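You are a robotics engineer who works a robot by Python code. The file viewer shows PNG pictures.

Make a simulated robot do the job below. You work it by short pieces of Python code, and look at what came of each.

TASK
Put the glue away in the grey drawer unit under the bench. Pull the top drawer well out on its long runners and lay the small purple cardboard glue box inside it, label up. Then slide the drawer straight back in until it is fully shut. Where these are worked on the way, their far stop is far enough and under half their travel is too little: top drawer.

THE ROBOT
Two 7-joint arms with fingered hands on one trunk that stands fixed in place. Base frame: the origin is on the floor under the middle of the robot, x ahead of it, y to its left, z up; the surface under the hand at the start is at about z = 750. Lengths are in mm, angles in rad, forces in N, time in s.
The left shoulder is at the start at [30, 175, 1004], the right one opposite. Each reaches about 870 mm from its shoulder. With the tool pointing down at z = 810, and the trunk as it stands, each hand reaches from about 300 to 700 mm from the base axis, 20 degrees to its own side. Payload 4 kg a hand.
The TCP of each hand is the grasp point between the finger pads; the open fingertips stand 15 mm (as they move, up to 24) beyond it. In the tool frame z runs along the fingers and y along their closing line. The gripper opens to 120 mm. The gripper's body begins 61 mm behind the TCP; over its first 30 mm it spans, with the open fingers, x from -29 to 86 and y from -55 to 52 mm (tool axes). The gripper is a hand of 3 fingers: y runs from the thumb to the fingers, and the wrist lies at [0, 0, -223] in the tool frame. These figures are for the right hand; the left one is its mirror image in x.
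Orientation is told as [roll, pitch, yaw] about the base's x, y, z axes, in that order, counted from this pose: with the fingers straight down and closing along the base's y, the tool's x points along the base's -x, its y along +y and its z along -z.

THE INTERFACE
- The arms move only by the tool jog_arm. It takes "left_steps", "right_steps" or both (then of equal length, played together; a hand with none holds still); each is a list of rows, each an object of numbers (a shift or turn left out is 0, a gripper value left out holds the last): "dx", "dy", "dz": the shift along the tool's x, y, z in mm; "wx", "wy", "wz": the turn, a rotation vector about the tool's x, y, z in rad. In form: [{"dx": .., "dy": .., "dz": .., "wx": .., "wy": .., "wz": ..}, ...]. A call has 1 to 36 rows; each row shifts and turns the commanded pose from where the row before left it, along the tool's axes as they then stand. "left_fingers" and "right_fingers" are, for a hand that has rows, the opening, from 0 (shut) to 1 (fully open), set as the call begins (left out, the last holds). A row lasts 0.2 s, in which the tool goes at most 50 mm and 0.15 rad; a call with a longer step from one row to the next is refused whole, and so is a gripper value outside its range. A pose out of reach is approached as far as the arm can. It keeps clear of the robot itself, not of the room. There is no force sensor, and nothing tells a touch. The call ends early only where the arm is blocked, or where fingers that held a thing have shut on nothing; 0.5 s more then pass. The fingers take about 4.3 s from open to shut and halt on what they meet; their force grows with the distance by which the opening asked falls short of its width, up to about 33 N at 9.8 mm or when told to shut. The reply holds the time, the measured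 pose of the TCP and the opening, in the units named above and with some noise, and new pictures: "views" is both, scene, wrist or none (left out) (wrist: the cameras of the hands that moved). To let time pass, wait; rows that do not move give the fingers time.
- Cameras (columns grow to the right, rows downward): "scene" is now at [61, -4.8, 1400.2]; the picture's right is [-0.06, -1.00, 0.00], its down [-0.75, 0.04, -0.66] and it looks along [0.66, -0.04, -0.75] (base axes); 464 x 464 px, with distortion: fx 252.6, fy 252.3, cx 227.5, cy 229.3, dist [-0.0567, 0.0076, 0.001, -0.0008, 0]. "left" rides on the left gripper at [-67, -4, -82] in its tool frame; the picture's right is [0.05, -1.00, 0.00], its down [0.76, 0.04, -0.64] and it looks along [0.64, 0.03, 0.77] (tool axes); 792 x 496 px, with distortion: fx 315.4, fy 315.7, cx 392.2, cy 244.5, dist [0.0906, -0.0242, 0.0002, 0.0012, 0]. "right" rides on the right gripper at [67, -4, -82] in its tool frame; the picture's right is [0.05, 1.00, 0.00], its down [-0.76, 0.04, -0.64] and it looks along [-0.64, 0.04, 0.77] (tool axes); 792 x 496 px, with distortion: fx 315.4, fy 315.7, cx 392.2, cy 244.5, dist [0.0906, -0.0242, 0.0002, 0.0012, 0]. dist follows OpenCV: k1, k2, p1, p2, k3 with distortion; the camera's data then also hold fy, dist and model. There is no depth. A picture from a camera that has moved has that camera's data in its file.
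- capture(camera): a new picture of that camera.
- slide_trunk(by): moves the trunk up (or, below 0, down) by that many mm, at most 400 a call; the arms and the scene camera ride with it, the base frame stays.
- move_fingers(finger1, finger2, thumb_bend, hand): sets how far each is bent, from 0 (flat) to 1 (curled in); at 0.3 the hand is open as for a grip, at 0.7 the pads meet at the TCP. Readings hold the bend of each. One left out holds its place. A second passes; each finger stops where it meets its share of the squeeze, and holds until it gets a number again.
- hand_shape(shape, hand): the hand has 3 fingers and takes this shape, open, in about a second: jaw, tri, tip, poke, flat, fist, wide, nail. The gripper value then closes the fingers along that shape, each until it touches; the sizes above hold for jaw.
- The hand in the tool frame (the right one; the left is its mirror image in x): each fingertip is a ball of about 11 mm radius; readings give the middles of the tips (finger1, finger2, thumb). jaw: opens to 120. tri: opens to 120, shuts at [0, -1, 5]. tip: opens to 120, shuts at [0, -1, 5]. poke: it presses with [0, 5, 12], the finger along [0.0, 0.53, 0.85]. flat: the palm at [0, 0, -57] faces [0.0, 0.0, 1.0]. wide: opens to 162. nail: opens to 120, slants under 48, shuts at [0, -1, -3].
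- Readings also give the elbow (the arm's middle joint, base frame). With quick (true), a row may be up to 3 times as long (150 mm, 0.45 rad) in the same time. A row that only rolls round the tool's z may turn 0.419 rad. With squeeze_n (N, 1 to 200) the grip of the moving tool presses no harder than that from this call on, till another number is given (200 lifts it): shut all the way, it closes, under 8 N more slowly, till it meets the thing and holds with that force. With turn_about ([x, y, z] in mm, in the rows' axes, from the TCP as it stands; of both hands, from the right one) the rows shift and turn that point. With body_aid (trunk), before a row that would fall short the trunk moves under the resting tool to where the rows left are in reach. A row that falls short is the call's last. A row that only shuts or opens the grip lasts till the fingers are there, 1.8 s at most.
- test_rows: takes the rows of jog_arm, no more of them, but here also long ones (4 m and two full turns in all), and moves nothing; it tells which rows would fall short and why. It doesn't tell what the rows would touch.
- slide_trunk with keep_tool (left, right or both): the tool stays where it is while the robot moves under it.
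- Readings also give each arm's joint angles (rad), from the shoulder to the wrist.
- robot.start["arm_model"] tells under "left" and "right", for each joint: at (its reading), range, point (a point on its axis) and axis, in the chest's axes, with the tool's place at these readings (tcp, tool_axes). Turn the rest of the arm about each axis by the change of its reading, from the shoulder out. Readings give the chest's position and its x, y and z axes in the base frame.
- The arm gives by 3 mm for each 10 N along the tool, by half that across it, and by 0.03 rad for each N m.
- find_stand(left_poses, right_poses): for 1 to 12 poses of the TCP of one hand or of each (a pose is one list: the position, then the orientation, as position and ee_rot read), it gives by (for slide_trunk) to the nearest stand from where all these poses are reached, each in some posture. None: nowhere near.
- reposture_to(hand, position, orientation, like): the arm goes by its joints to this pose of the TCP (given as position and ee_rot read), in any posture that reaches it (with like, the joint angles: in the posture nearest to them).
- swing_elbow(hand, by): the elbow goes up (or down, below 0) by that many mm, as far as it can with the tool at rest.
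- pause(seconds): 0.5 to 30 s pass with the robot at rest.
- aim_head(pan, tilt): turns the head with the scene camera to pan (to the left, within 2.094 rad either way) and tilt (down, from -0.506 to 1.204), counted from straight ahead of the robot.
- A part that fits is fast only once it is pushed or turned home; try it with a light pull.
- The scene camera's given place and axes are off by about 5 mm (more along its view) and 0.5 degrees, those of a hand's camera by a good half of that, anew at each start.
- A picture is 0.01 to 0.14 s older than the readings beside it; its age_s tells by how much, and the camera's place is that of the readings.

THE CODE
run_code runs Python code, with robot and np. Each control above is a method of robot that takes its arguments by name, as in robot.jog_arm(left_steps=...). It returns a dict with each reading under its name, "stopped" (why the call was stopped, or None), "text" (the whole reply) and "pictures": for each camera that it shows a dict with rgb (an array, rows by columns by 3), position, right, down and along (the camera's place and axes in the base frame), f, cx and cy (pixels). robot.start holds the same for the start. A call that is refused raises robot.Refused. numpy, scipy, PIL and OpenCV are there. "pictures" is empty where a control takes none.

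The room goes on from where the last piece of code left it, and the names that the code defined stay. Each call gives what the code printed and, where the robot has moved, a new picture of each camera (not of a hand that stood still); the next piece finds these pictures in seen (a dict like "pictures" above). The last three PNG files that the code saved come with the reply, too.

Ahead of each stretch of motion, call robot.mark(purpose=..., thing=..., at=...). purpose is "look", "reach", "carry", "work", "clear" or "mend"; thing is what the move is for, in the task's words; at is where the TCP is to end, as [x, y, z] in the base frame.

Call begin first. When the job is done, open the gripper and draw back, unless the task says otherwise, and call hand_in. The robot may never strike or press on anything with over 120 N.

Request:
begin()

```text
The code runs in /workdir/runs/start0.
time: 0.0
left_position: [548.8, 258.1, 943.2]
left_ee_rot: [0.0, 0.0, -0.001]
left_finger_gap: 120.0
left_shape: jaw
left_bend: [0.3, 0.3, 0.3]
left_fingertips: [[-14.7, 71.6, 4.7], [14.8, 70.9, 5.4], [0.2, -72.0, 3.1]]
left_joint angles: [-0.07, 0.609, -0.18, 1.323, -0.264, 1.201, 1.588]
left_elbow: [248.9, 253.6, 1245.4]
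right_position: [546.0, -202.9, 955.3]
right_ee_rot: [-0.002, -0.001, -0.001]
right_finger_gap: 119.9
right_shape: jaw
right_bend: [0.3, 0.3, 0.3]
right_fingertips: [[15.7, 69.4, 4.7], [-14.2, 69.4, 4.7], [0.4, -71.4, 2.8]]
right_joint angles: [-0.03, 0.6, 0.054, 1.354, -0.401, 1.241, -1.354]
right_elbow: [247.1, -252.8, 1245.5]
trunk travel left (down, up): [-66.0, 474.0]
chest position: [0.6, -0.9, 1005.8]
chest axes: [[1.0, 0.0002, -0.0004], [-0.0002, 1.0, 0.0], [0.0004, 0.0, 1.0]]
head pan, tilt: [-0.059, 0.852]
at 0 s; pictures: scene, right, left
```

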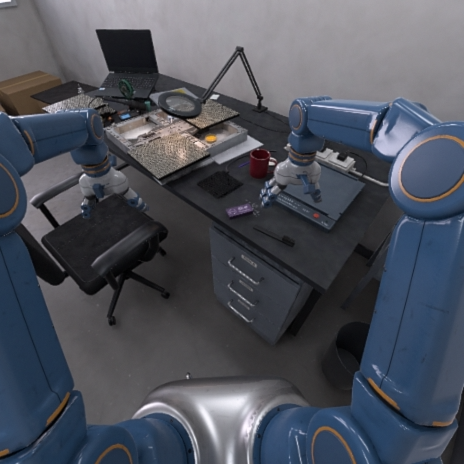

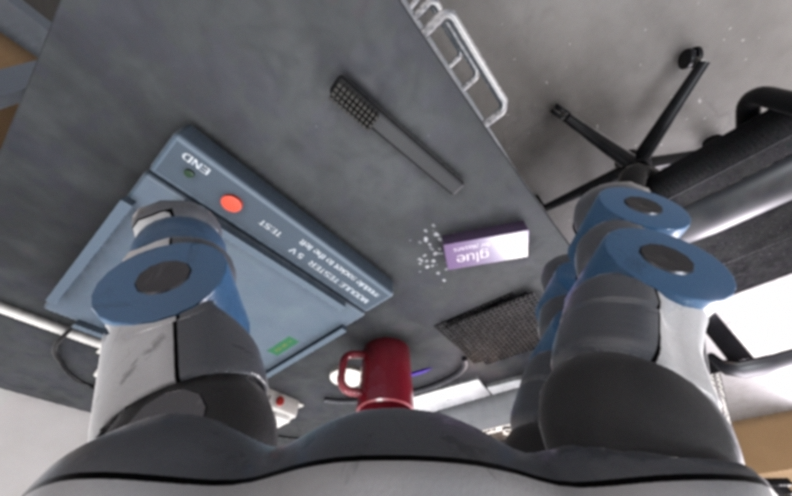

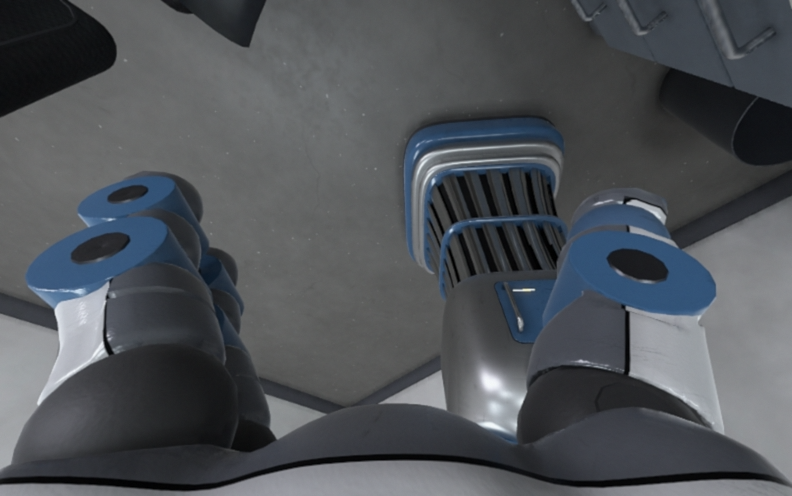

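```python
import cv2, json
from PIL import Image
s=robot.start
print(s.keys())
for k,v in s.items():
    if k not in ('pictures','text'): print(k,v)
for k,p in s['pictures'].items():
    print(k,{a:(b if a!='rgb' else b.shape) for a,b in p.items()})
P0=s['pictures']
def crop(p,x0,y0,x1,y1,sc,name,gam=1.0):
    im=p['rgb'][y0:y1,x0:x1]
    if gam!=1: im=(255*(im/255.)**gam).astype(np.uint8)
    im=cv2.resize(im,None,fx=sc,fy=sc,interpolation=cv2.INTER_CUBIC)
    Image.fromarray(im).save(name)
crop(P0['scene'],0,0,464,464,2.5,'a.png',0.75)
crop(P0['scene'],180,170,360,350,6,'b.png',0.75)
```

```text
dict_keys(['stopped', 'text', 'time', 'left_position', 'left_ee_rot', 'left_finger_gap', 'left_shape', 'left_bend', 'left_fingertips', 'left_joint angles', 'left_elbow', 'right_position', 'right_ee_rot', 'right_finger_gap', 'right_shape', 'right_bend', 'right_fingertips', 'right_joint angles', 'right_elbow', 'trunk travel left (down, up)', 'chest position', 'chest axes', 'head pan, tilt', 'pictures', 'arm_model'])
stopped None
time 0.0
left_position [548.8, 258.1, 943.2]
left_ee_rot [0.0, 0.0, -0.001]
left_finger_gap 120.0
left_shape jaw
left_bend [0.3, 0.3, 0.3]
left_fingertips [[-14.7, 71.6, 4.7], [14.8, 70.9, 5.4], [0.2, -72.0, 3.1]]
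left_joint angles [-0.07, 0.609, -0.18, 1.323, -0.264, 1.201, 1.588]
left_elbow [248.9, 253.6, 1245.4]
right_position [546.0, -202.9, 955.3]
right_ee_rot [-0.002, -0.001, -0.001]
right_finger_gap 119.9
right_shape jaw
right_bend [0.3, 0.3, 0.3]
right_fingertips [[15.7, 69.4, 4.7], [-14.2, 69.4, 4.7], [0.4, -71.4, 2.8]]
right_joint angles [-0.03, 0.6, 0.054, 1.354, -0.401, 1.241, -1.354]
right_elbow [247.1, -252.8, 1245.5]
trunk travel left (down, up) [-66.0, 474.0]
chest position [0.6, -0.9, 1005.8]
chest axes [[1.0, 0.0002, -0.0004], [-0.0002, 1.0, 0.0], [0.0004, 0.0, 1.0]]
head pan, tilt [-0.059, 0.852]
arm_model {'left': {'at': [-0.06999, 0.60964, -0.18029, 1.32348, -0.26442, 1.20026, 1.58842], 'range': [[-2.25147, 2.25147], [-1.46608, 2.05949], [-2.56563, 2.56563], [0.03491, 2.56563], [-2.86234, 2.86234], [-2.00713, 2.00713], [-3.00197, 3.00197]], 'point': [[29.6, 120.1, -150.1], [29.5, 175.0, 0.2], [86.5, 199.3, 78.5], [248.9, 253.2, 240.6], [353.3, 260.8, 237.5], [548.0, 257.4, 162.0], [548.1, 257.4, 92.0]], 'axis': [[-0.0004, 0.3429, 0.9394], [0.0701, 0.9371, -0.342], [-0.5708, -0.2435, -0.7842], [-0.0777, 0.9668, -0.2436], [-0.9323, 0.0161, 0.3615], [0.0173, 0.9999, 0.0], [-0.0007, 0.0, 1.0]], 'slides': [False, False, False, False, False, False, False], 'tcp': [548.2, 257.4, -60.6], 'tool_axes': [[-1.0, -0.0002, -0.0007], [-0.0002, 1.0, 0.0], [0.0007, 0.0, -1.0]]}, 'right': {'at': [-0.02985, 0.60039, 0.05358, 1.35438, -0.40195, 1.2411, -1.35472], 'range': [[-2.25147, 2.25147], [-1.46608, 2.05949], [-2.56563, 2.56563], [0.03491, 2.56563], [-2.86234, 2.86234], [-2.00713, 2.00713], [-3.00197, 3.00197]], 'point': [[29.6, -120.2, -150.1], [29.5, -175.0, 0.2], [85.9, -201.7, 78.2], [247.0, -254.3, 242.1], [351.3, -245.8, 241.7], [544.4, -203.4, 174.1], [544.4, -203.4,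 104.1]], 'axis': [[0.0004, 0.3429, -0.9394], [-0.03, 0.9389, 0.3427], [0.5643, -0.2671, 0.7812], [-0.0741, 0.926, 0.3702], [0.9243, 0.2032, -0.3233], [-0.2147, 0.9767, 0.0], [0.0005, 0.0001, -1.0]], 'slides': [False, False, False, False, False, False, False], 'tcp': [544.5, -203.3, -48.5], 'tool_axes': [[-1.0, -0.0002, -0.0005], [-0.0002, 1.0, 0.0001], [0.0005, 0.0001, -1.0]]}}
scene {'position': array([  61. ,   -4.8, 1400.2]), 'right': array([-0.0593, -0.9982,  0.    ]), 'down': array([-0.751 ,  0.0446, -0.6587]), 'along': array([ 0.6576, -0.0391, -0.7524]), 'f': 252.6, 'cx': 227.5, 'cy': 229.3, 'fy': 252.3, 'dist': array([-0.0567,  0.0076,  0.001 , -0.0008,  0.    ]), 'model': 'radial', 'age_s': 0.037, 'rgb': (464, 464, 3)}
right {'position': array([ 478.7, -205.8, 1037.3]), 'right': array([-5.490e-02,  9.985e-01,  6.000e-04]), 'down': array([0.7645, 0.0417, 0.6433]), 'along': array([ 0.6423,  0.0358, -0.7657]), 'f': 315.4, 'cx': 392.2, 'cy': 244.5, 'fy': 315.7, 'dist': array([ 0.0906, -0.0242,  0.0002,  0.0012,  0.    ]), 'model': 'radial', 'age_s': 0.051, 'rgb': (496, 792, 3)}
left {'position': array([ 615.9,  254.3, 1026.2]), 'right': array([-5.450e-02, -9.986e-01, -2.000e-04]), 'down': array([-0.7639,  0.0416,  0.644 ]), 'along': array([-0.6431,  0.0352, -0.765 ]), 'f': 315.4, 'cx': 392.2, 'cy': 244.5, 'fy': 315.7, 'dist': array([ 0.0906, -0.0242,  0.0002,  0.0012,  0.    ]), 'model': 'radial', 'age_s': 0.035, 'rgb': (496, 792, 3)}
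at 0 s; pictures: a.png, b.png
```

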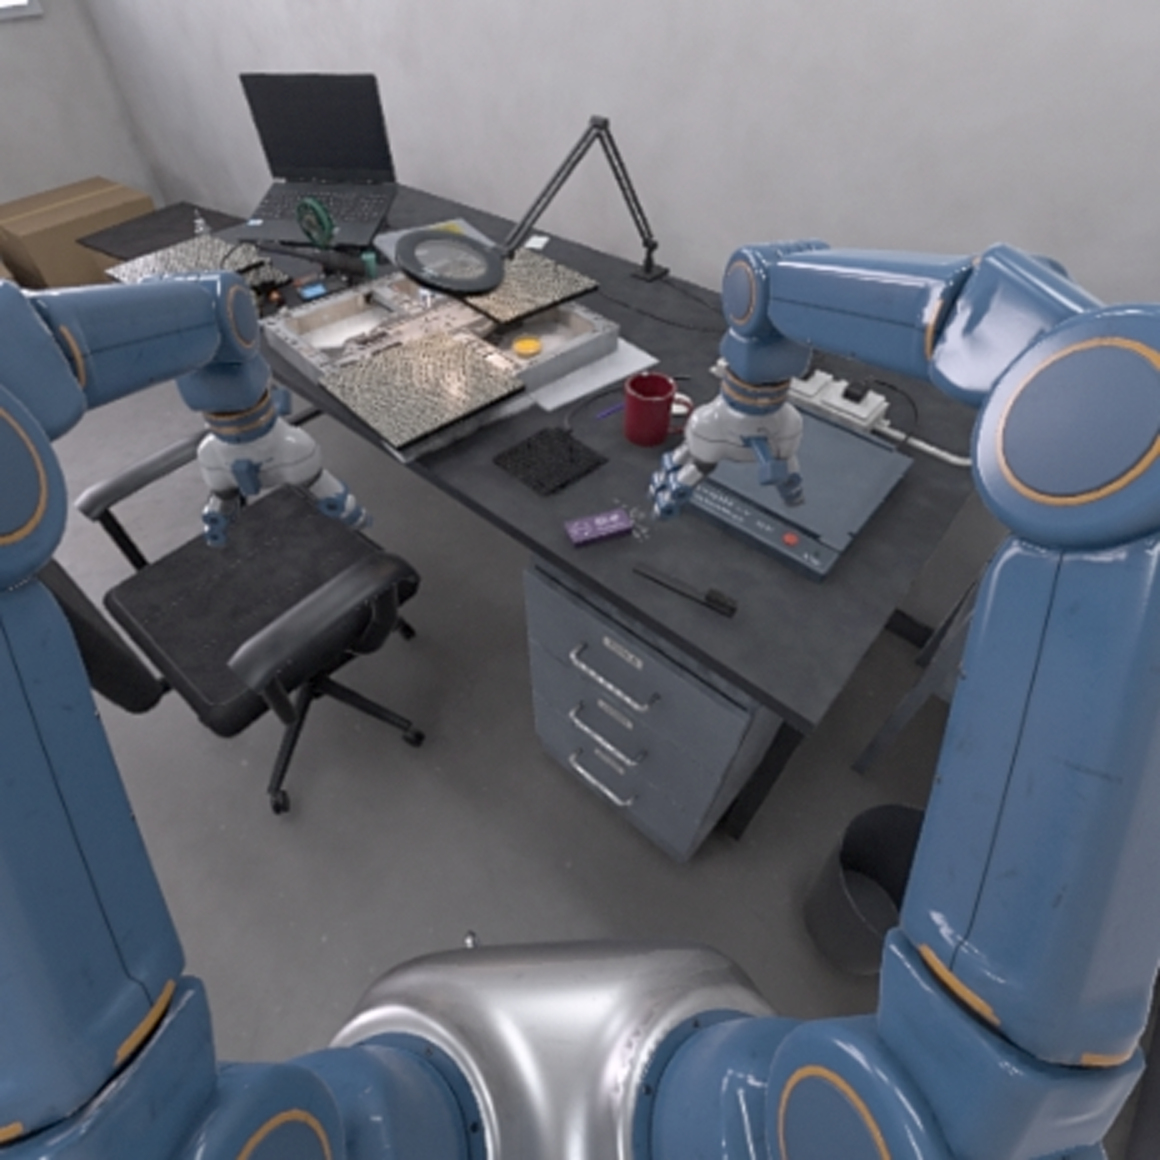

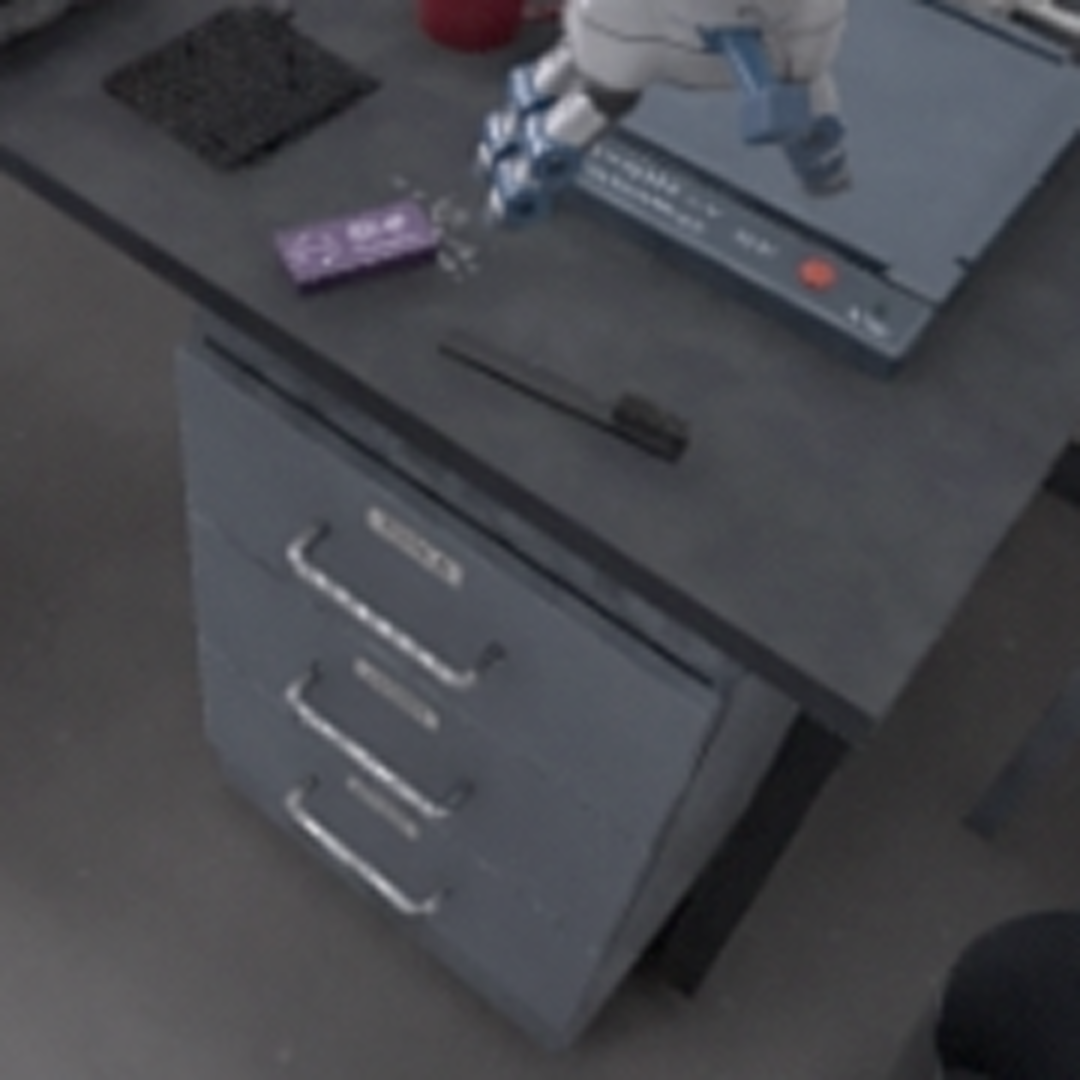

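```python
from scipy.spatial.transform import Rotation as Rot
def ray(p,u,v):
    K=np.array([[p['f'],0,p['cx']],[0,p['fy'],p['cy']],[0,0,1]])
    x,y=cv2.undistortPointsIter(np.array([[[u,v]]],float),K,np.array(p['dist']),None,None,(cv2.TERM_CRITERIA_COUNT|cv2.TERM_CRITERIA_EPS,100,1e-9))[0,0]
    d=x*np.array(p['right'])+y*np.array(p['down'])+np.array(p['along'])
    return np.array(p['position'],float),d/np.linalg.norm(d)
def onz(p,u,v,z):
    o,d=ray(p,u,v); return o+d*(z-o[2])/d[2]
def onplane(p,u,v,q,n):
    o,d=ray(p,u,v); return o+d*((np.array(q)-o)@n)/(d@n)
def proj(p,X):
    X=np.atleast_2d(X)-np.array(p['position'])
    c=np.stack([X@p['right'],X@p['down'],X@p['along']],1)
    K=np.array([[p['f'],0,p['cx']],[0,p['fy'],p['cy']],[0,0,1]])
    return cv2.projectPoints(c.astype(float),np.zeros(3),np.zeros(3),K,np.array(p['dist']))[0][:,0]
def tri(*obs):
    A=np.zeros((3,3));b=np.zeros(3);R=[]
    for p,u,v in obs:
        o,d=ray(p,u,v);M=np.eye(3)-np.outer(d,d);A+=M;b+=M@o;R.append((o,M))
    X=np.linalg.solve(A,b)
    return X,[round(float(np.linalg.norm(M@(X-o))),1) for o,M in R]
def avg(cam,n=6):
    ps=[robot.capture(camera=cam)['pictures'][cam] for _ in range(n)]
    p=dict(ps[-1]); p['rgb']=np.mean([q['rgb'].astype(float) for q in ps],0).round().astype(np.uint8)
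    for k in ('position','right','down','along'): p[k]=np.mean([q[k] for q in ps],0)
    return p
def crop(p,x0,y0,x1,y1,sc,name,gam=1.0,pts=None,grid=0):
    im=p['rgb'][y0:y1,x0:x1]
    if gam!=1: im=(255*(im/255.)**gam).astype(np.uint8)
    im=np.ascontiguousarray(cv2.resize(im,None,fx=sc,fy=sc,interpolation=cv2.INTER_CUBIC))
    f=lambda u,v:(int(round((u-x0+.5)*sc-.5)),int(round((v-y0+.5)*sc-.5)))
    if grid:
        for u in range((x0//grid+1)*grid,x1,grid):
            a=f(u,y0);cv2.line(im,(a[0],0),(a[0],8),(255,255,0),1);cv2.putText(im,str(u),(a[0]-12,20),0,0.4,(255,255,0),1)
        for v in range((y0//grid+1)*grid,y1,grid):
            a=f(x0,v);cv2.line(im,(0,a[1]),(8,a[1]),(255,255,0),1);cv2.putText(im,str(v),(10,a[1]+4),0,0.4,(255,255,0),1)
    if pts is not None:
        for u,v in pts: 
            if abs(u)<5000 and abs(v)<5000: cv2.circle(im,f(u,v),2,(0,255,0),-1)
    Image.fromarray(im).save(name)
np.set_printoptions(precision=3,suppress=True)
S0=avg('scene');R0=avg('right');L0=avg('left')
crop(R0,380,0,560,140,6,'a.png',0.9,grid=10)
crop(R0,410,190,570,300,7,'b.png',1,grid=10)
crop(L0,560,0,792,120,5,'c.png',0.7,grid=10)
```

```text
at 0 s; pictures: a.png, b.png, c.png
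```

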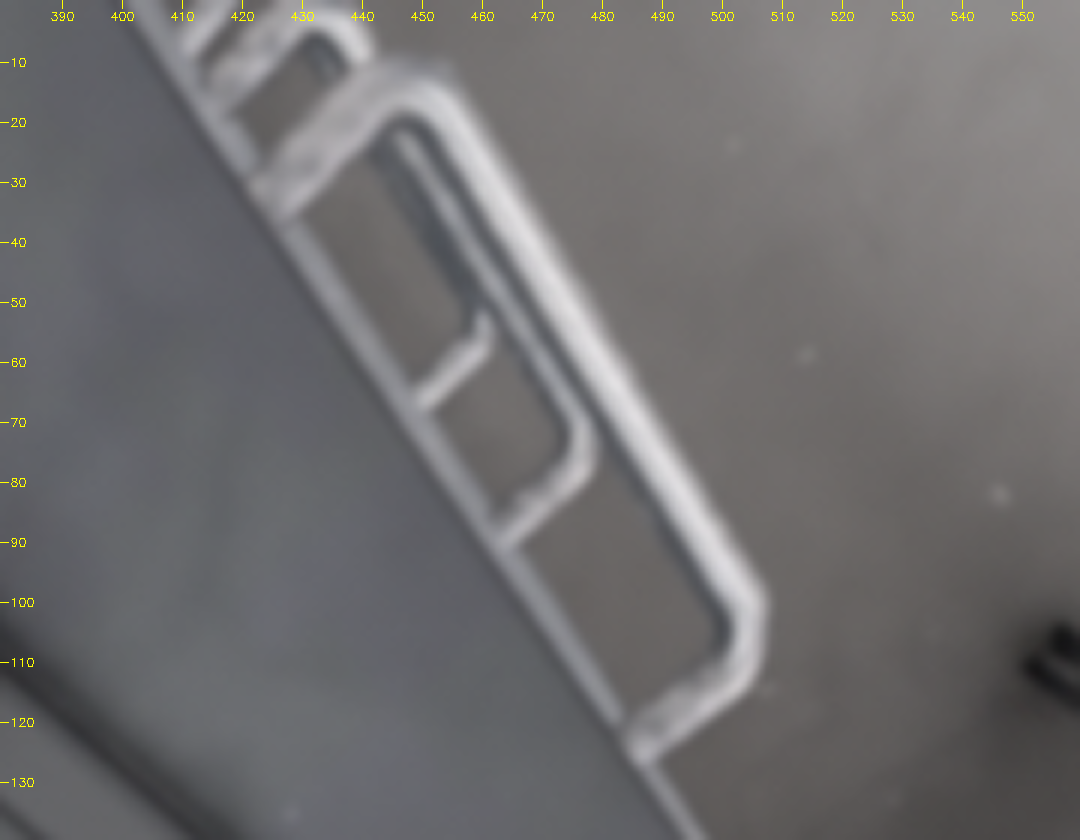

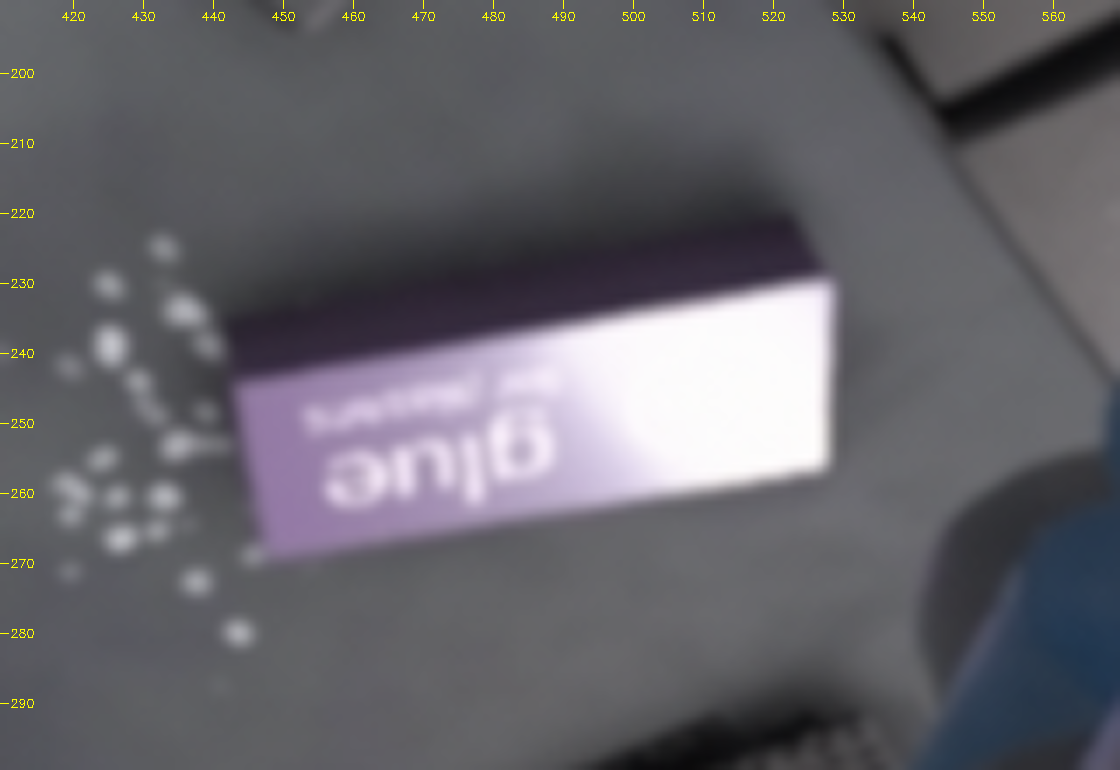

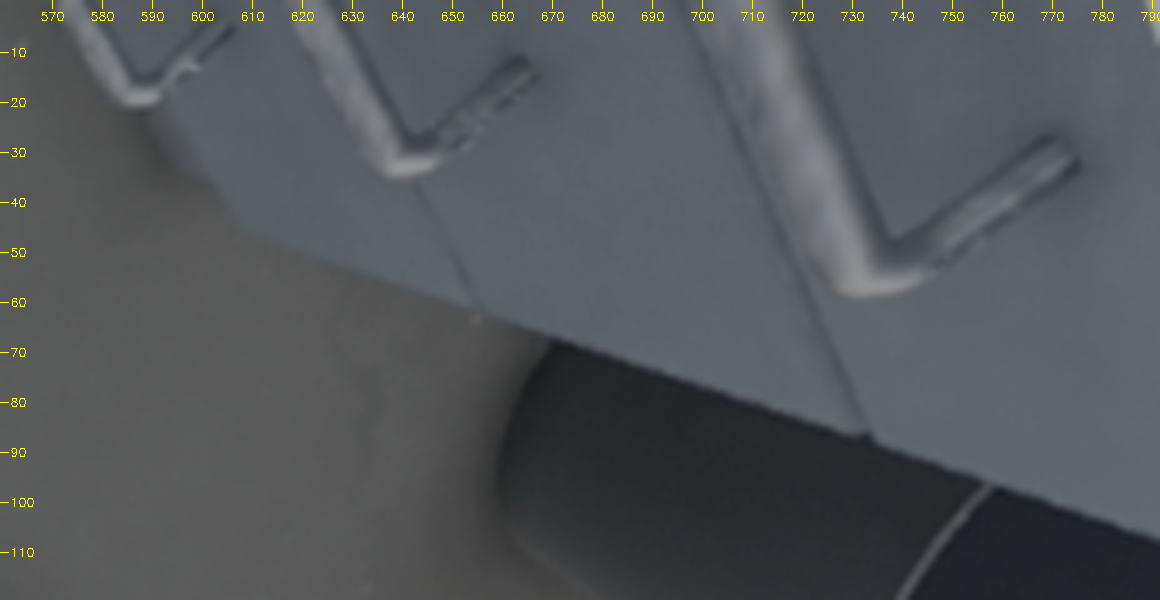

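```python
crop(S0,200,215,320,355,8,'a.png',0.7,grid=10)
crop(S0,215,190,275,230,16,'b.png',0.8,grid=5)
crop(R0,0,0,792,496,1.8,'c.png',0.8,grid=50)
```

```text
at 0 s; pictures: a.png, b.png, c.png
```

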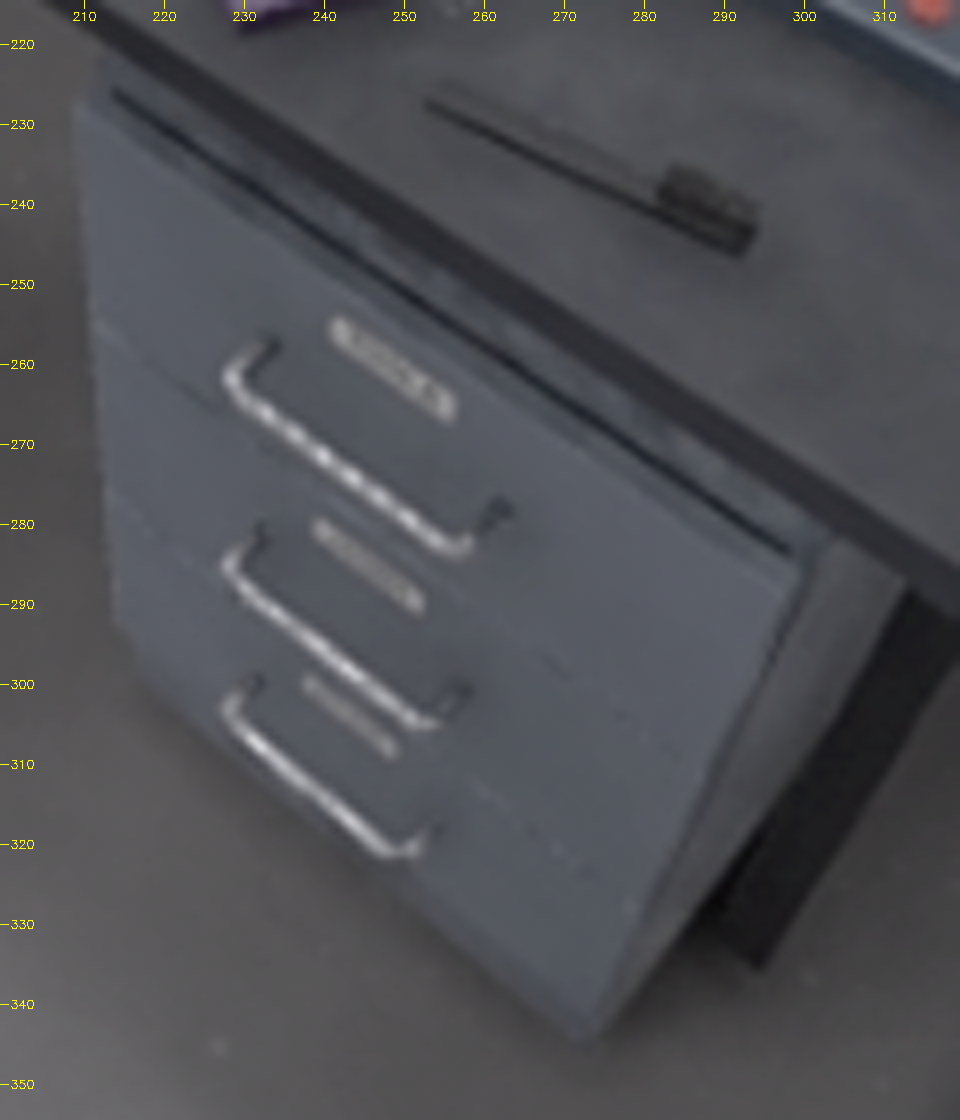

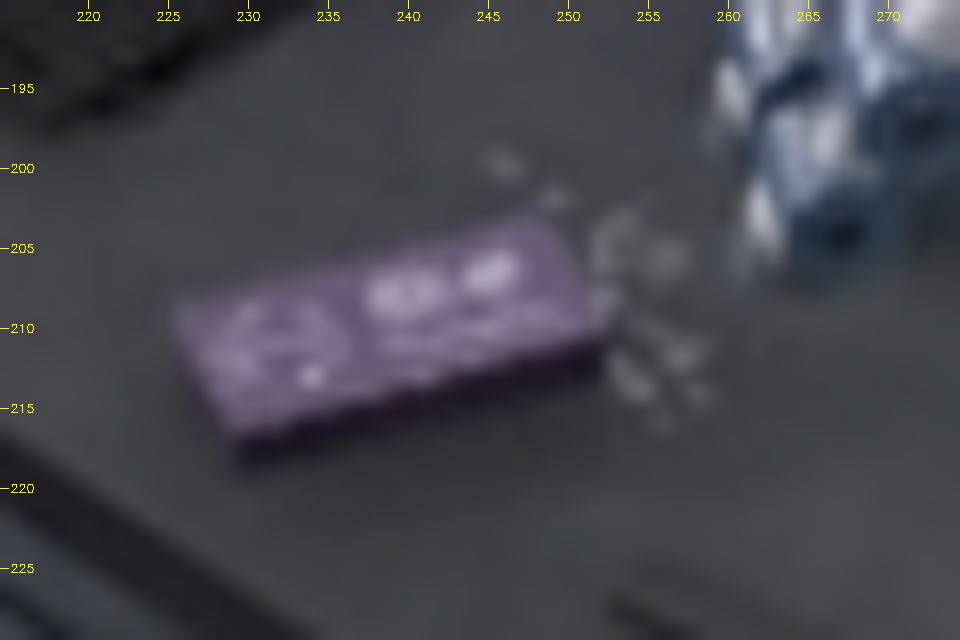

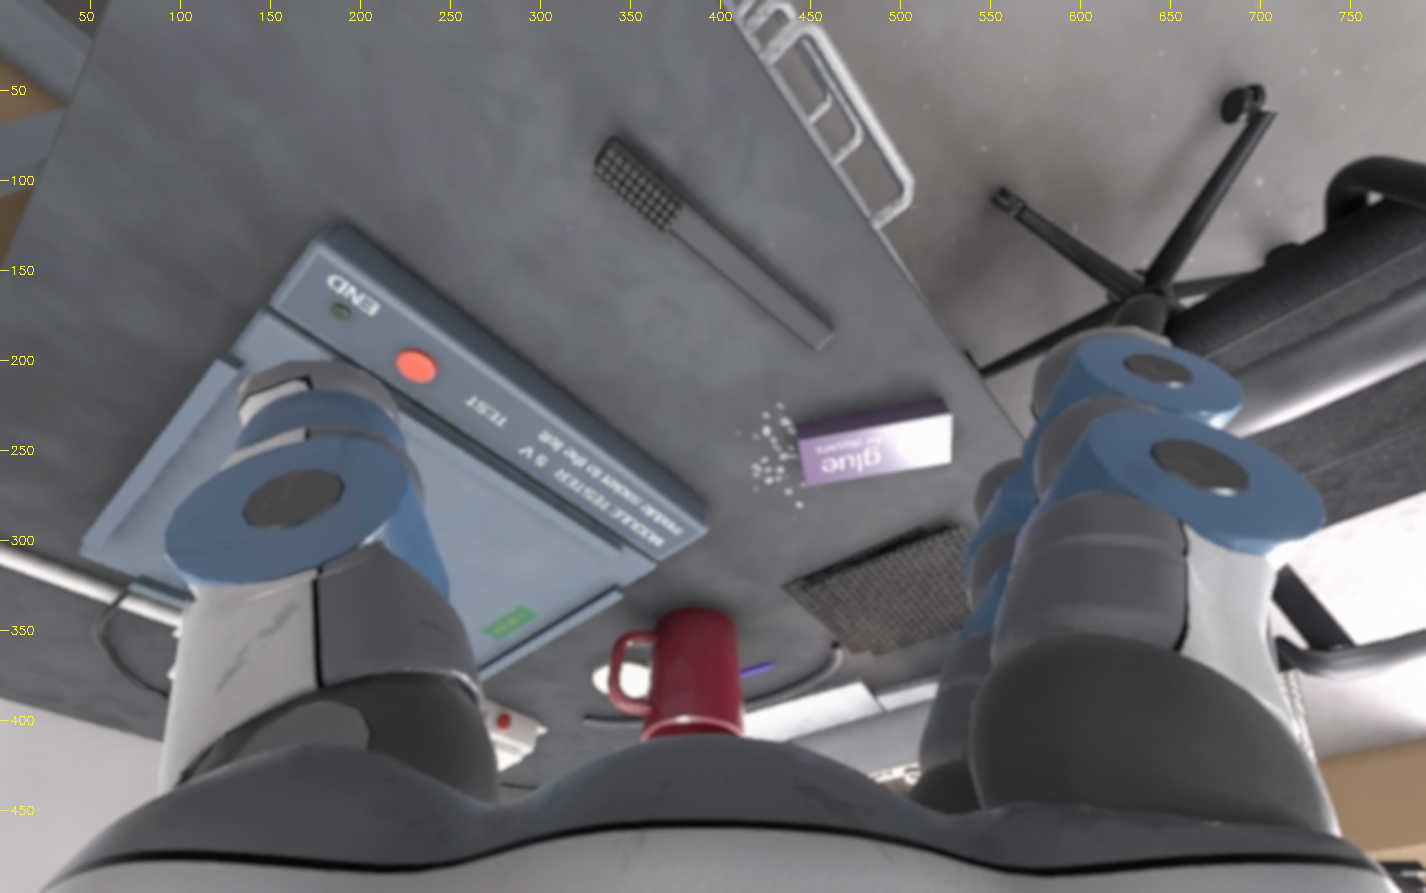

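```python
bx=[((528.5,229.3),(228.7,216.8)),((443,244.3),(252.5,209.9)),((447.8,269.5),(248.3,202.6)),((528,256.3),(224.9,208.3))]
for r,sn in bx:
    print(tri((R0,*r),(S0,*sn)), onz(R0,*r,765), onz(S0,*sn,765))
print('box bottom',onz(R0,522.5,220,750),onz(R0,441.5,235.5,750))
print('red',tri((R0,231,203.5),(S0,315.7,215.2)))
print('handle far corner',tri((R0,505,107),(S0,228.2,262)))
print('handle near corner',tri((R0,448,14),(S0,257,283),(L0,734,54)), tri((R0,448,14),(S0,257,283)),tri((R0,448,14),(L0,734,54)))
print('handle near foot',tri((S0,262,278.2),(L0,771,31)))
print('2 near corner',tri((R0,433,1),(S0,252.5,304.8),(L0,640,31)))
print('2 far corner',tri((R0,477,75),(S0,228,285)))
print('2 near foot',tri((S0,257,301),(L0,664,13)))
print('3 far corner',tri((R0,460.5,55),(S0,228,303)))
print('gap right',tri((S0,288,311.5),(L0,733.5,87)))
print('bench edge R',[onz(R0,u,v,750) for u,v in [(400.5,1),(485,127),(545,211),(568,244)]])
print('bench edge S',[onz(S0,u,v,750) for u,v in [(215,216.5),(234,229.5),(319.5,285),(326.5,289.5),(180,193.5)]])
print('floor corner',onz(S0,273,345.5,0),onz(S0,273,345.5,30))
```

```text
(array([682.054, -45.686, 757.961]), [1.0, 1.0]) [678.067 -49.11  765.   ] [673.944 -45.445 765.   ]
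(array([ 709.585, -134.24 ,  758.379]), [0.3, 0.3]) [ 703.715 -136.08   765.   ] [ 703.326 -132.856  765.   ]
(array([ 746.588, -122.921,  761.061]), [0.1, 0.1]) [ 742.665 -124.13   765.   ] [ 742.47  -122.192  765.   ]
(array([719.729, -34.656, 761.887]), [0.6, 0.6]) [716.247 -36.941 765.   ] [717.345 -34.432 765.   ]
box bottom [676.744 -51.142 750.   ] [ 702.999 -136.073  750.   ]
red (array([ 655.865, -350.066,  774.327]), [1.2, 1.2])
handle far corner (array([613.191, -41.176, 572.508]), [1.2, 1.2])
handle near corner (array([ 511.686, -139.121,  579.825]), [3.4, 0.4, 3.3]) (array([ 514.987, -139.678,  574.385]), [0.8, 0.8]) (array([ 511.806, -138.829,  580.141]), [3.3, 3.3])
handle near foot (array([ 529.159, -160.605,  582.797]), [0.8, 0.8])
2 near corner (array([ 512.101, -137.945,  393.466]), [3.3, 0.7, 3.1])
2 far corner (array([615.645, -41.43 , 383.841]), [1.8, 1.8])
2 near foot (array([ 528.787, -159.784,  394.942]), [2.0, 2.0])
3 far corner (array([616.736, -41.698, 196.107]), [1.5, 1.5])
gap right (array([ 438.512, -257.567,  475.504]), [1.2, 1.2])
bench edge R [array([ 496.067, -198.971,  750.   ]), array([ 578.402, -117.181,  750.   ]), array([663.993, -31.504, 750.   ]), array([707.844,  10.83 , 750.   ])]
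bench edge S [array([692.826,   2.474, 750.   ]), array([627.051, -60.719, 750.   ]), array([ 399.663, -291.627,  750.   ]), array([ 384.092, -307.658,  750.   ]), array([826.824, 136.177, 750.   ])]
floor corner [ 452.766 -269.993    0.   ] [ 444.372 -264.311   30.   ]
at 0 s; pictures: none, as the robot has not moved
```

```python
th=np.radians(44.8)
t=np.array([np.cos(th),np.sin(th),0]); n=np.array([-np.sin(th),np.cos(th),0]); Z=np.array([0,0,1.])
H=np.array([564,-90,575.])
loc=lambda X:np.array([(X-H)@t,(X-H)@n,X[2]]).round(1)
for nm,(u,v) in dict(outer1=(456,14.5),outer2=(507,97.5),inner1=(450,21),inner2=(497.5,101),legfar=(485,124),legnear=(425,33),legfar_o=(488,127),legfar_i=(483,120)).items():
    print(nm,loc(onz(R0,u,v,575)))
print('foot',loc(np.array([529.159,-160.605,582.8])),'gap',loc(np.array([438.5,-257.6,475.5])))
F=H-30*n
for nm,(u,v) in dict(TL=(208.5,228),TR=(298,288.5),gapL=(211,254),gapR=(288,311.5),BL=(213.5,292),footfar=(233,258),footnear=(262,278.2)).items():
    print(nm,loc(onplane(S0,u,v,F,n)))
print('bench',loc(np.array([578.4,-117.2,750])),loc(np.array([384,-307.6,750])))
print('bench back',loc(onz(S0,160,73,750)),loc(onz(S0,288,118,750)))
print('pedestal',[onz(L0,u,v,0).round() for u,v in [(410,132),(552,117),(408,245),(563,140)]])
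for z in (620,680,720): print('armrest',z,[onz(S0,u,v,z).round() for u,v in [(92,265),(100,276),(150,221),(163,230)]])
for z in (450,500): print('seat',z,[onz(S0,u,v,z).round() for u,v in [(42,240),(90,290),(168,230),(118,192)]])
crop(S0,0,150,200,340,6,'a.png',0.6,grid=10)
crop(L0,0,0,792,496,1.8,'c.png',0.6,grid=50)
crop(R0,520,20,792,300,4,'b.png',0.7,grid=20)
```

```text
outer1 [-62.5   6.  575. ]
outer2 [ 57.8   7.6 575. ]
inner1 [-62.2  -2.4 575. ]
inner2 [ 53.1  -3.9 575. ]
legfar [ 68.5 -31.8 575. ]
legnear [-72.9 -30.9 575. ]
legfar_o [ 75.1 -30.8 575. ]
legfar_i [ 61.7 -31.  575. ]
foot [-74.5 -25.5 582.8] gap [-207.1  -30.5  475.5]
TL [202.  -30.  649.5]
TR [-206.6  -30.   660.5]
gapL [200.2 -30.  474.6]
gapR [-207.5  -30.   479.2]
BL [206.3 -30.  102.9]
footfar [ 71.4 -30.  567.1]
footnear [-71.9 -30.  572.9]
bench [ -8.9 -29.4 750. ] [-281.1  -27.6  750. ]
bench back [1582.9 -884.7  750. ] [ 389.3 -872.3  750. ]
pedestal [array([226., 218.,   0.]), array([ 241., -220.,    0.]), array([-253.,  235.,    0.]), array([ 165., -276.,    0.])]
armrest 620 [array([597., 466., 620.]), array([548., 423., 620.]), array([809., 280., 620.]), array([755., 219., 620.])]
armrest 680 [array([556., 430., 680.]), array([511., 390., 680.]), array([752., 259., 680.]), array([702., 202., 680.])]
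armrest 720 [array([529., 406., 720.]), array([486., 368., 720.]), array([713., 244., 720.]), array([666., 191., 720.])]
seat 450 [array([876., 868., 450.]), array([588., 541., 450.]), array([905., 243., 450.]), array([1218.,  565.,  450.])]
seat 500 [array([834., 822., 500.]), array([560., 513., 500.]), array([860., 230., 500.]), array([1157.,  535.,  500.])]
at 0 s; pictures: a.png, c.png, b.png
```

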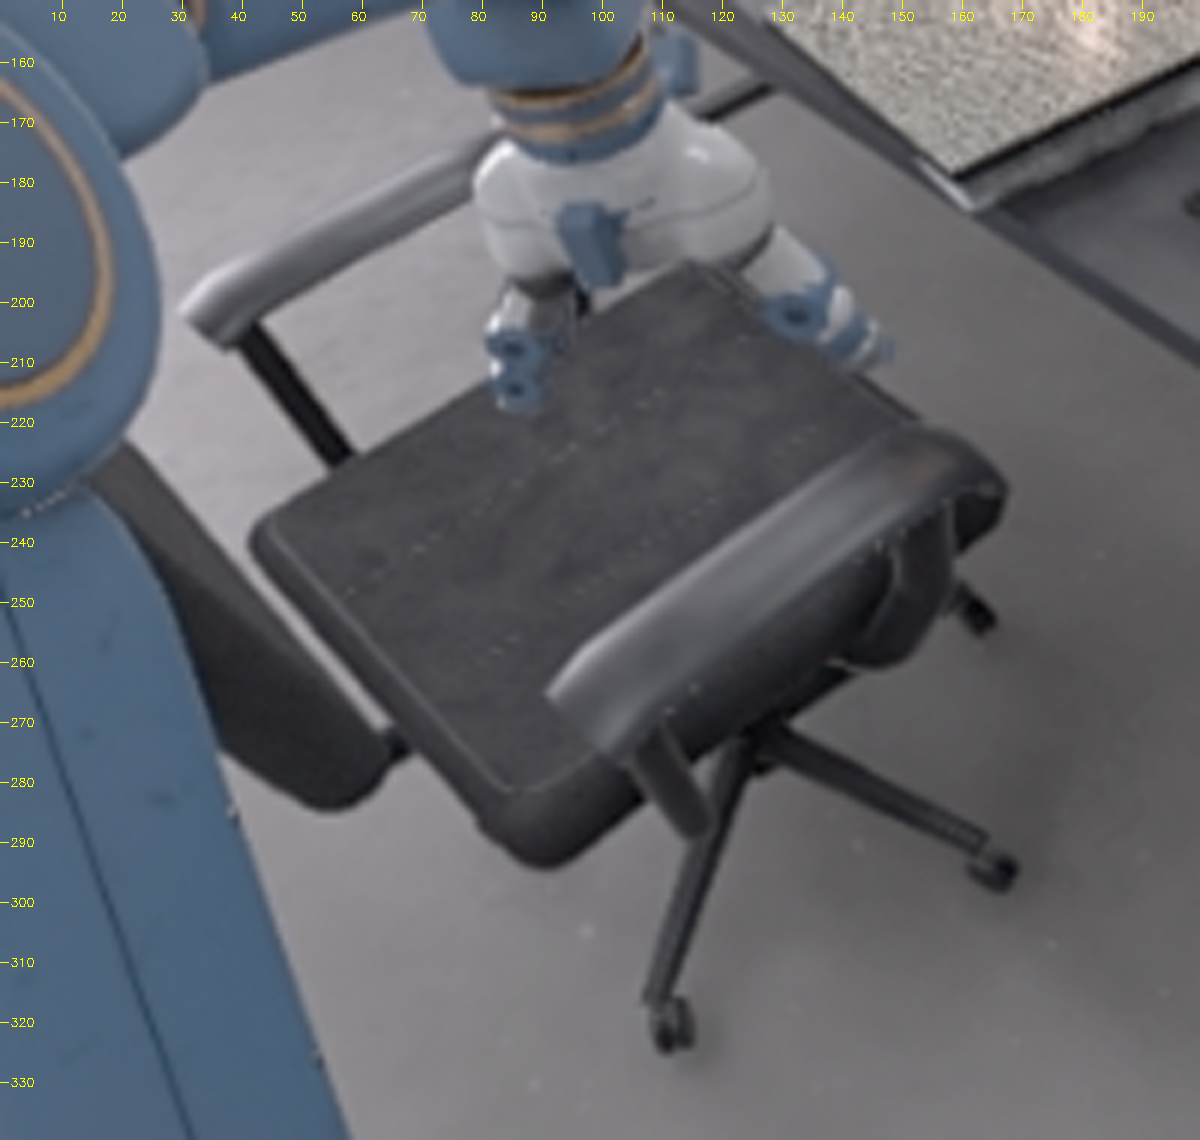

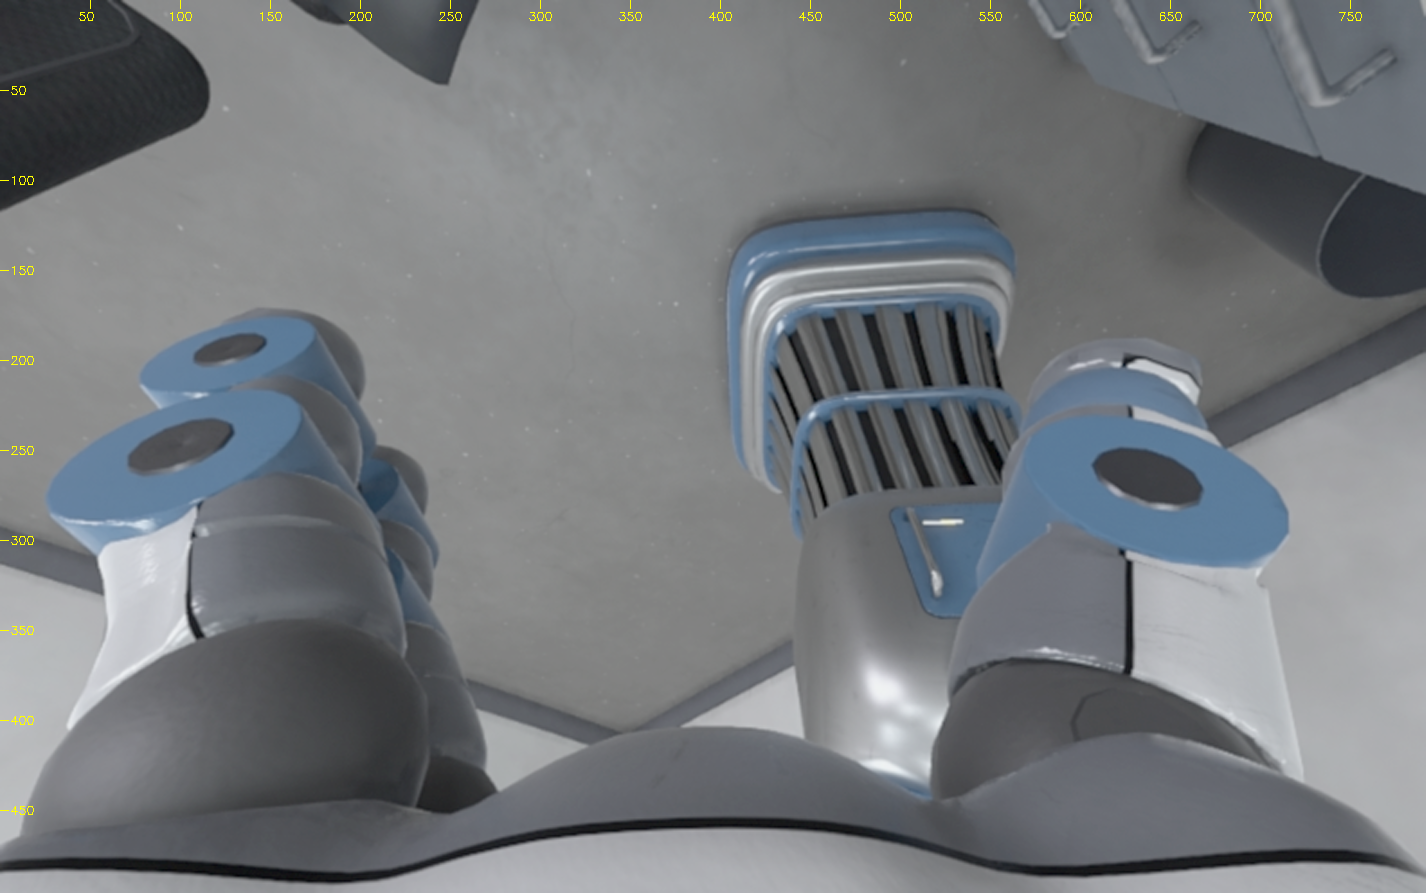

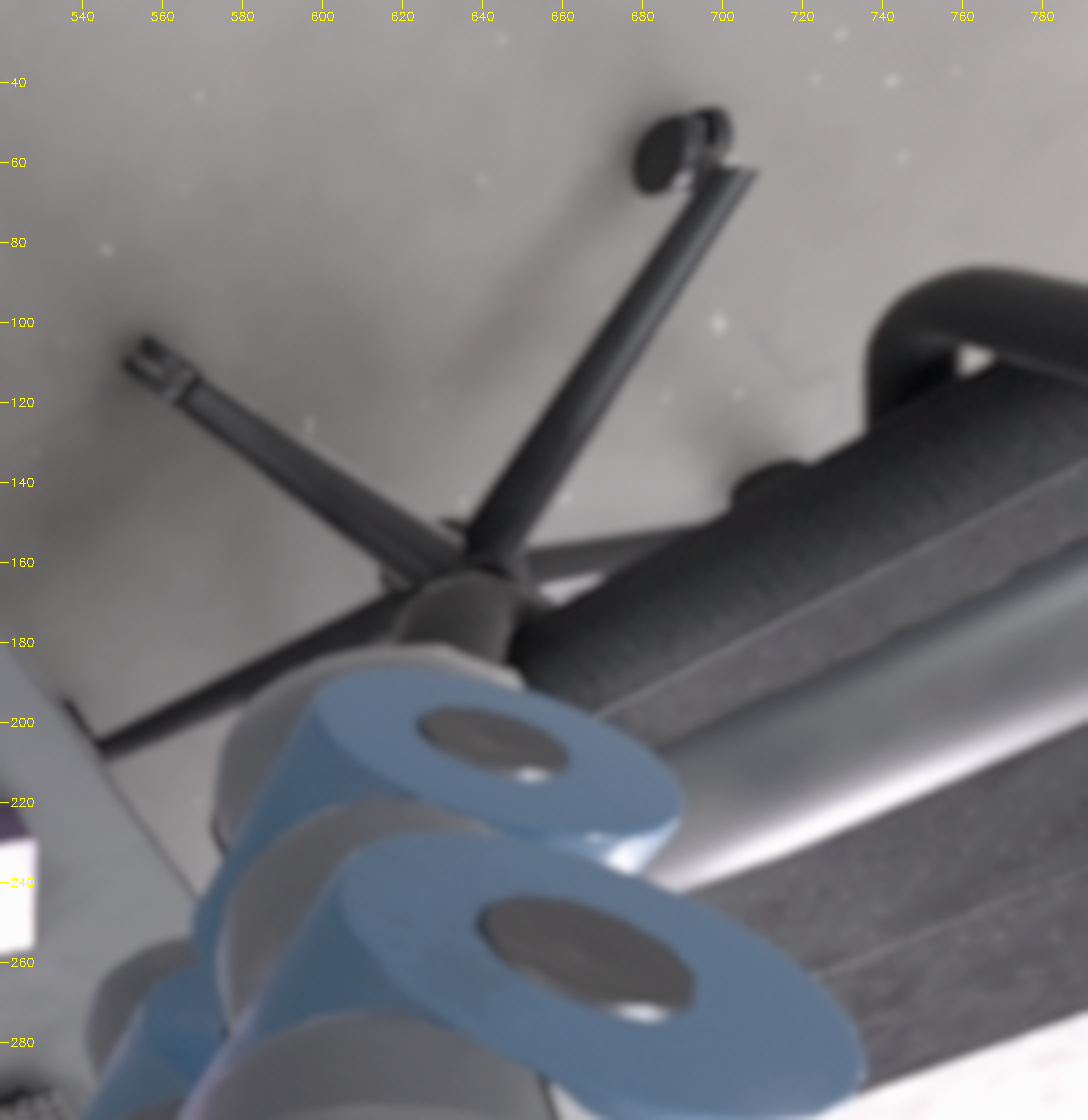

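```python
print('knob',tri((S0,188.3,374.5),(L0,520,322)),tri((S0,188.3,374.5),(L0,506,284)))
print('armrest end',tri((S0,103,277),(L0,248,46)),loc(tri((S0,103,277),(L0,248,46))[0]))
Y=np.array([0,1.,0])
for nm,(u,v) in dict(ring=(508,220),skirt=(515,271),hatch=(523,290),low=(497,168)).items(): print(nm,onplane(L0,u,v,[0,0,0],Y))
X_=np.array([1.,0,0])
for x in (110,130,150,170,190): print(x,'ring',onplane(L0,452,226,[x,0,0],X_).round(),onplane(L0,562,222,[x,0,0],X_).round(),'skirt',onplane(L0,462,278,[x,0,0],X_).round(),'hatch',onplane(L0,495,283,[x,0,0],X_).round(),onplane(L0,514,341,[x,0,0],X_).round())
crop(L0,400,100,600,440,4,'c.png',0.7,grid=20)
crop(S0,120,350,330,464,5,'a.png',0.8,grid=20)
R_0=np.diag([-1.,1,-1])
def Rof(rpy): return Rot.from_euler('xyz',rpy).as_matrix()@R_0
def rpyof(R): return Rot.from_matrix(R@R_0.T).as_euler('xyz')
def handR(tilt,fingers_up):
    z=-n*np.cos(tilt)-Z*np.sin(tilt); x=t if fingers_up else -t
    return np.stack([x,np.cross(z,x),z],1)
for fu in (True,False):
  for tilt in (0,0.26,0.5):
    Rg=handR(tilt,fu)
    r=robot.find_stand(left_poses=[list(H+n*s_)+list(rpyof(Rg)) for s_ in (0,100,200,300,400)])
    print(fu,tilt,r['text'])
```

```text
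knob (array([195.853,  80.713, 724.37 ]), [0.3, 0.3]) (array([209.598,  87.404, 658.989]), [2.1, 2.1])
armrest end (array([557.072, 421.87 , 598.058]), [0.9, 0.9]) [355.8 368.1 598.1]
ring [149.984   0.    398.263]
skirt [ 79.075   0.    500.743]
hatch [ 78.253   0.    557.84 ]
low [212.265  -0.    251.143]
110 ring [110. 125. 359.] [ 110. -148.  364.] skirt [110. 130. 547.] hatch [110.  65. 564.] [110.  67. 702.]
130 ring [130. 130. 386.] [ 130. -132.  390.] skirt [130. 135. 566.] hatch [130.  73. 582.] [130.  75. 715.]
150 ring [150. 135. 412.] [ 150. -116.  416.] skirt [150. 140. 585.] hatch [150.  80. 601.] [150.  82. 727.]
170 ring [170. 140. 438.] [ 170. -100.  442.] skirt [170. 145. 604.] hatch [170.  88. 619.] [170.  89. 740.]
190 ring [190. 145. 465.] [190. -84. 469.] skirt [190. 150. 623.] hatch [190.  95. 637.] [190.  97. 753.]
True 0 by: 0.0
True 0.26 by: 0.0
True 0.5 by: 0.0
False 0 by: 0.0
False 0.26 by: 0.0
False 0.5 by: 0.0
at 0 s; pictures: scene, c.png, a.png
```

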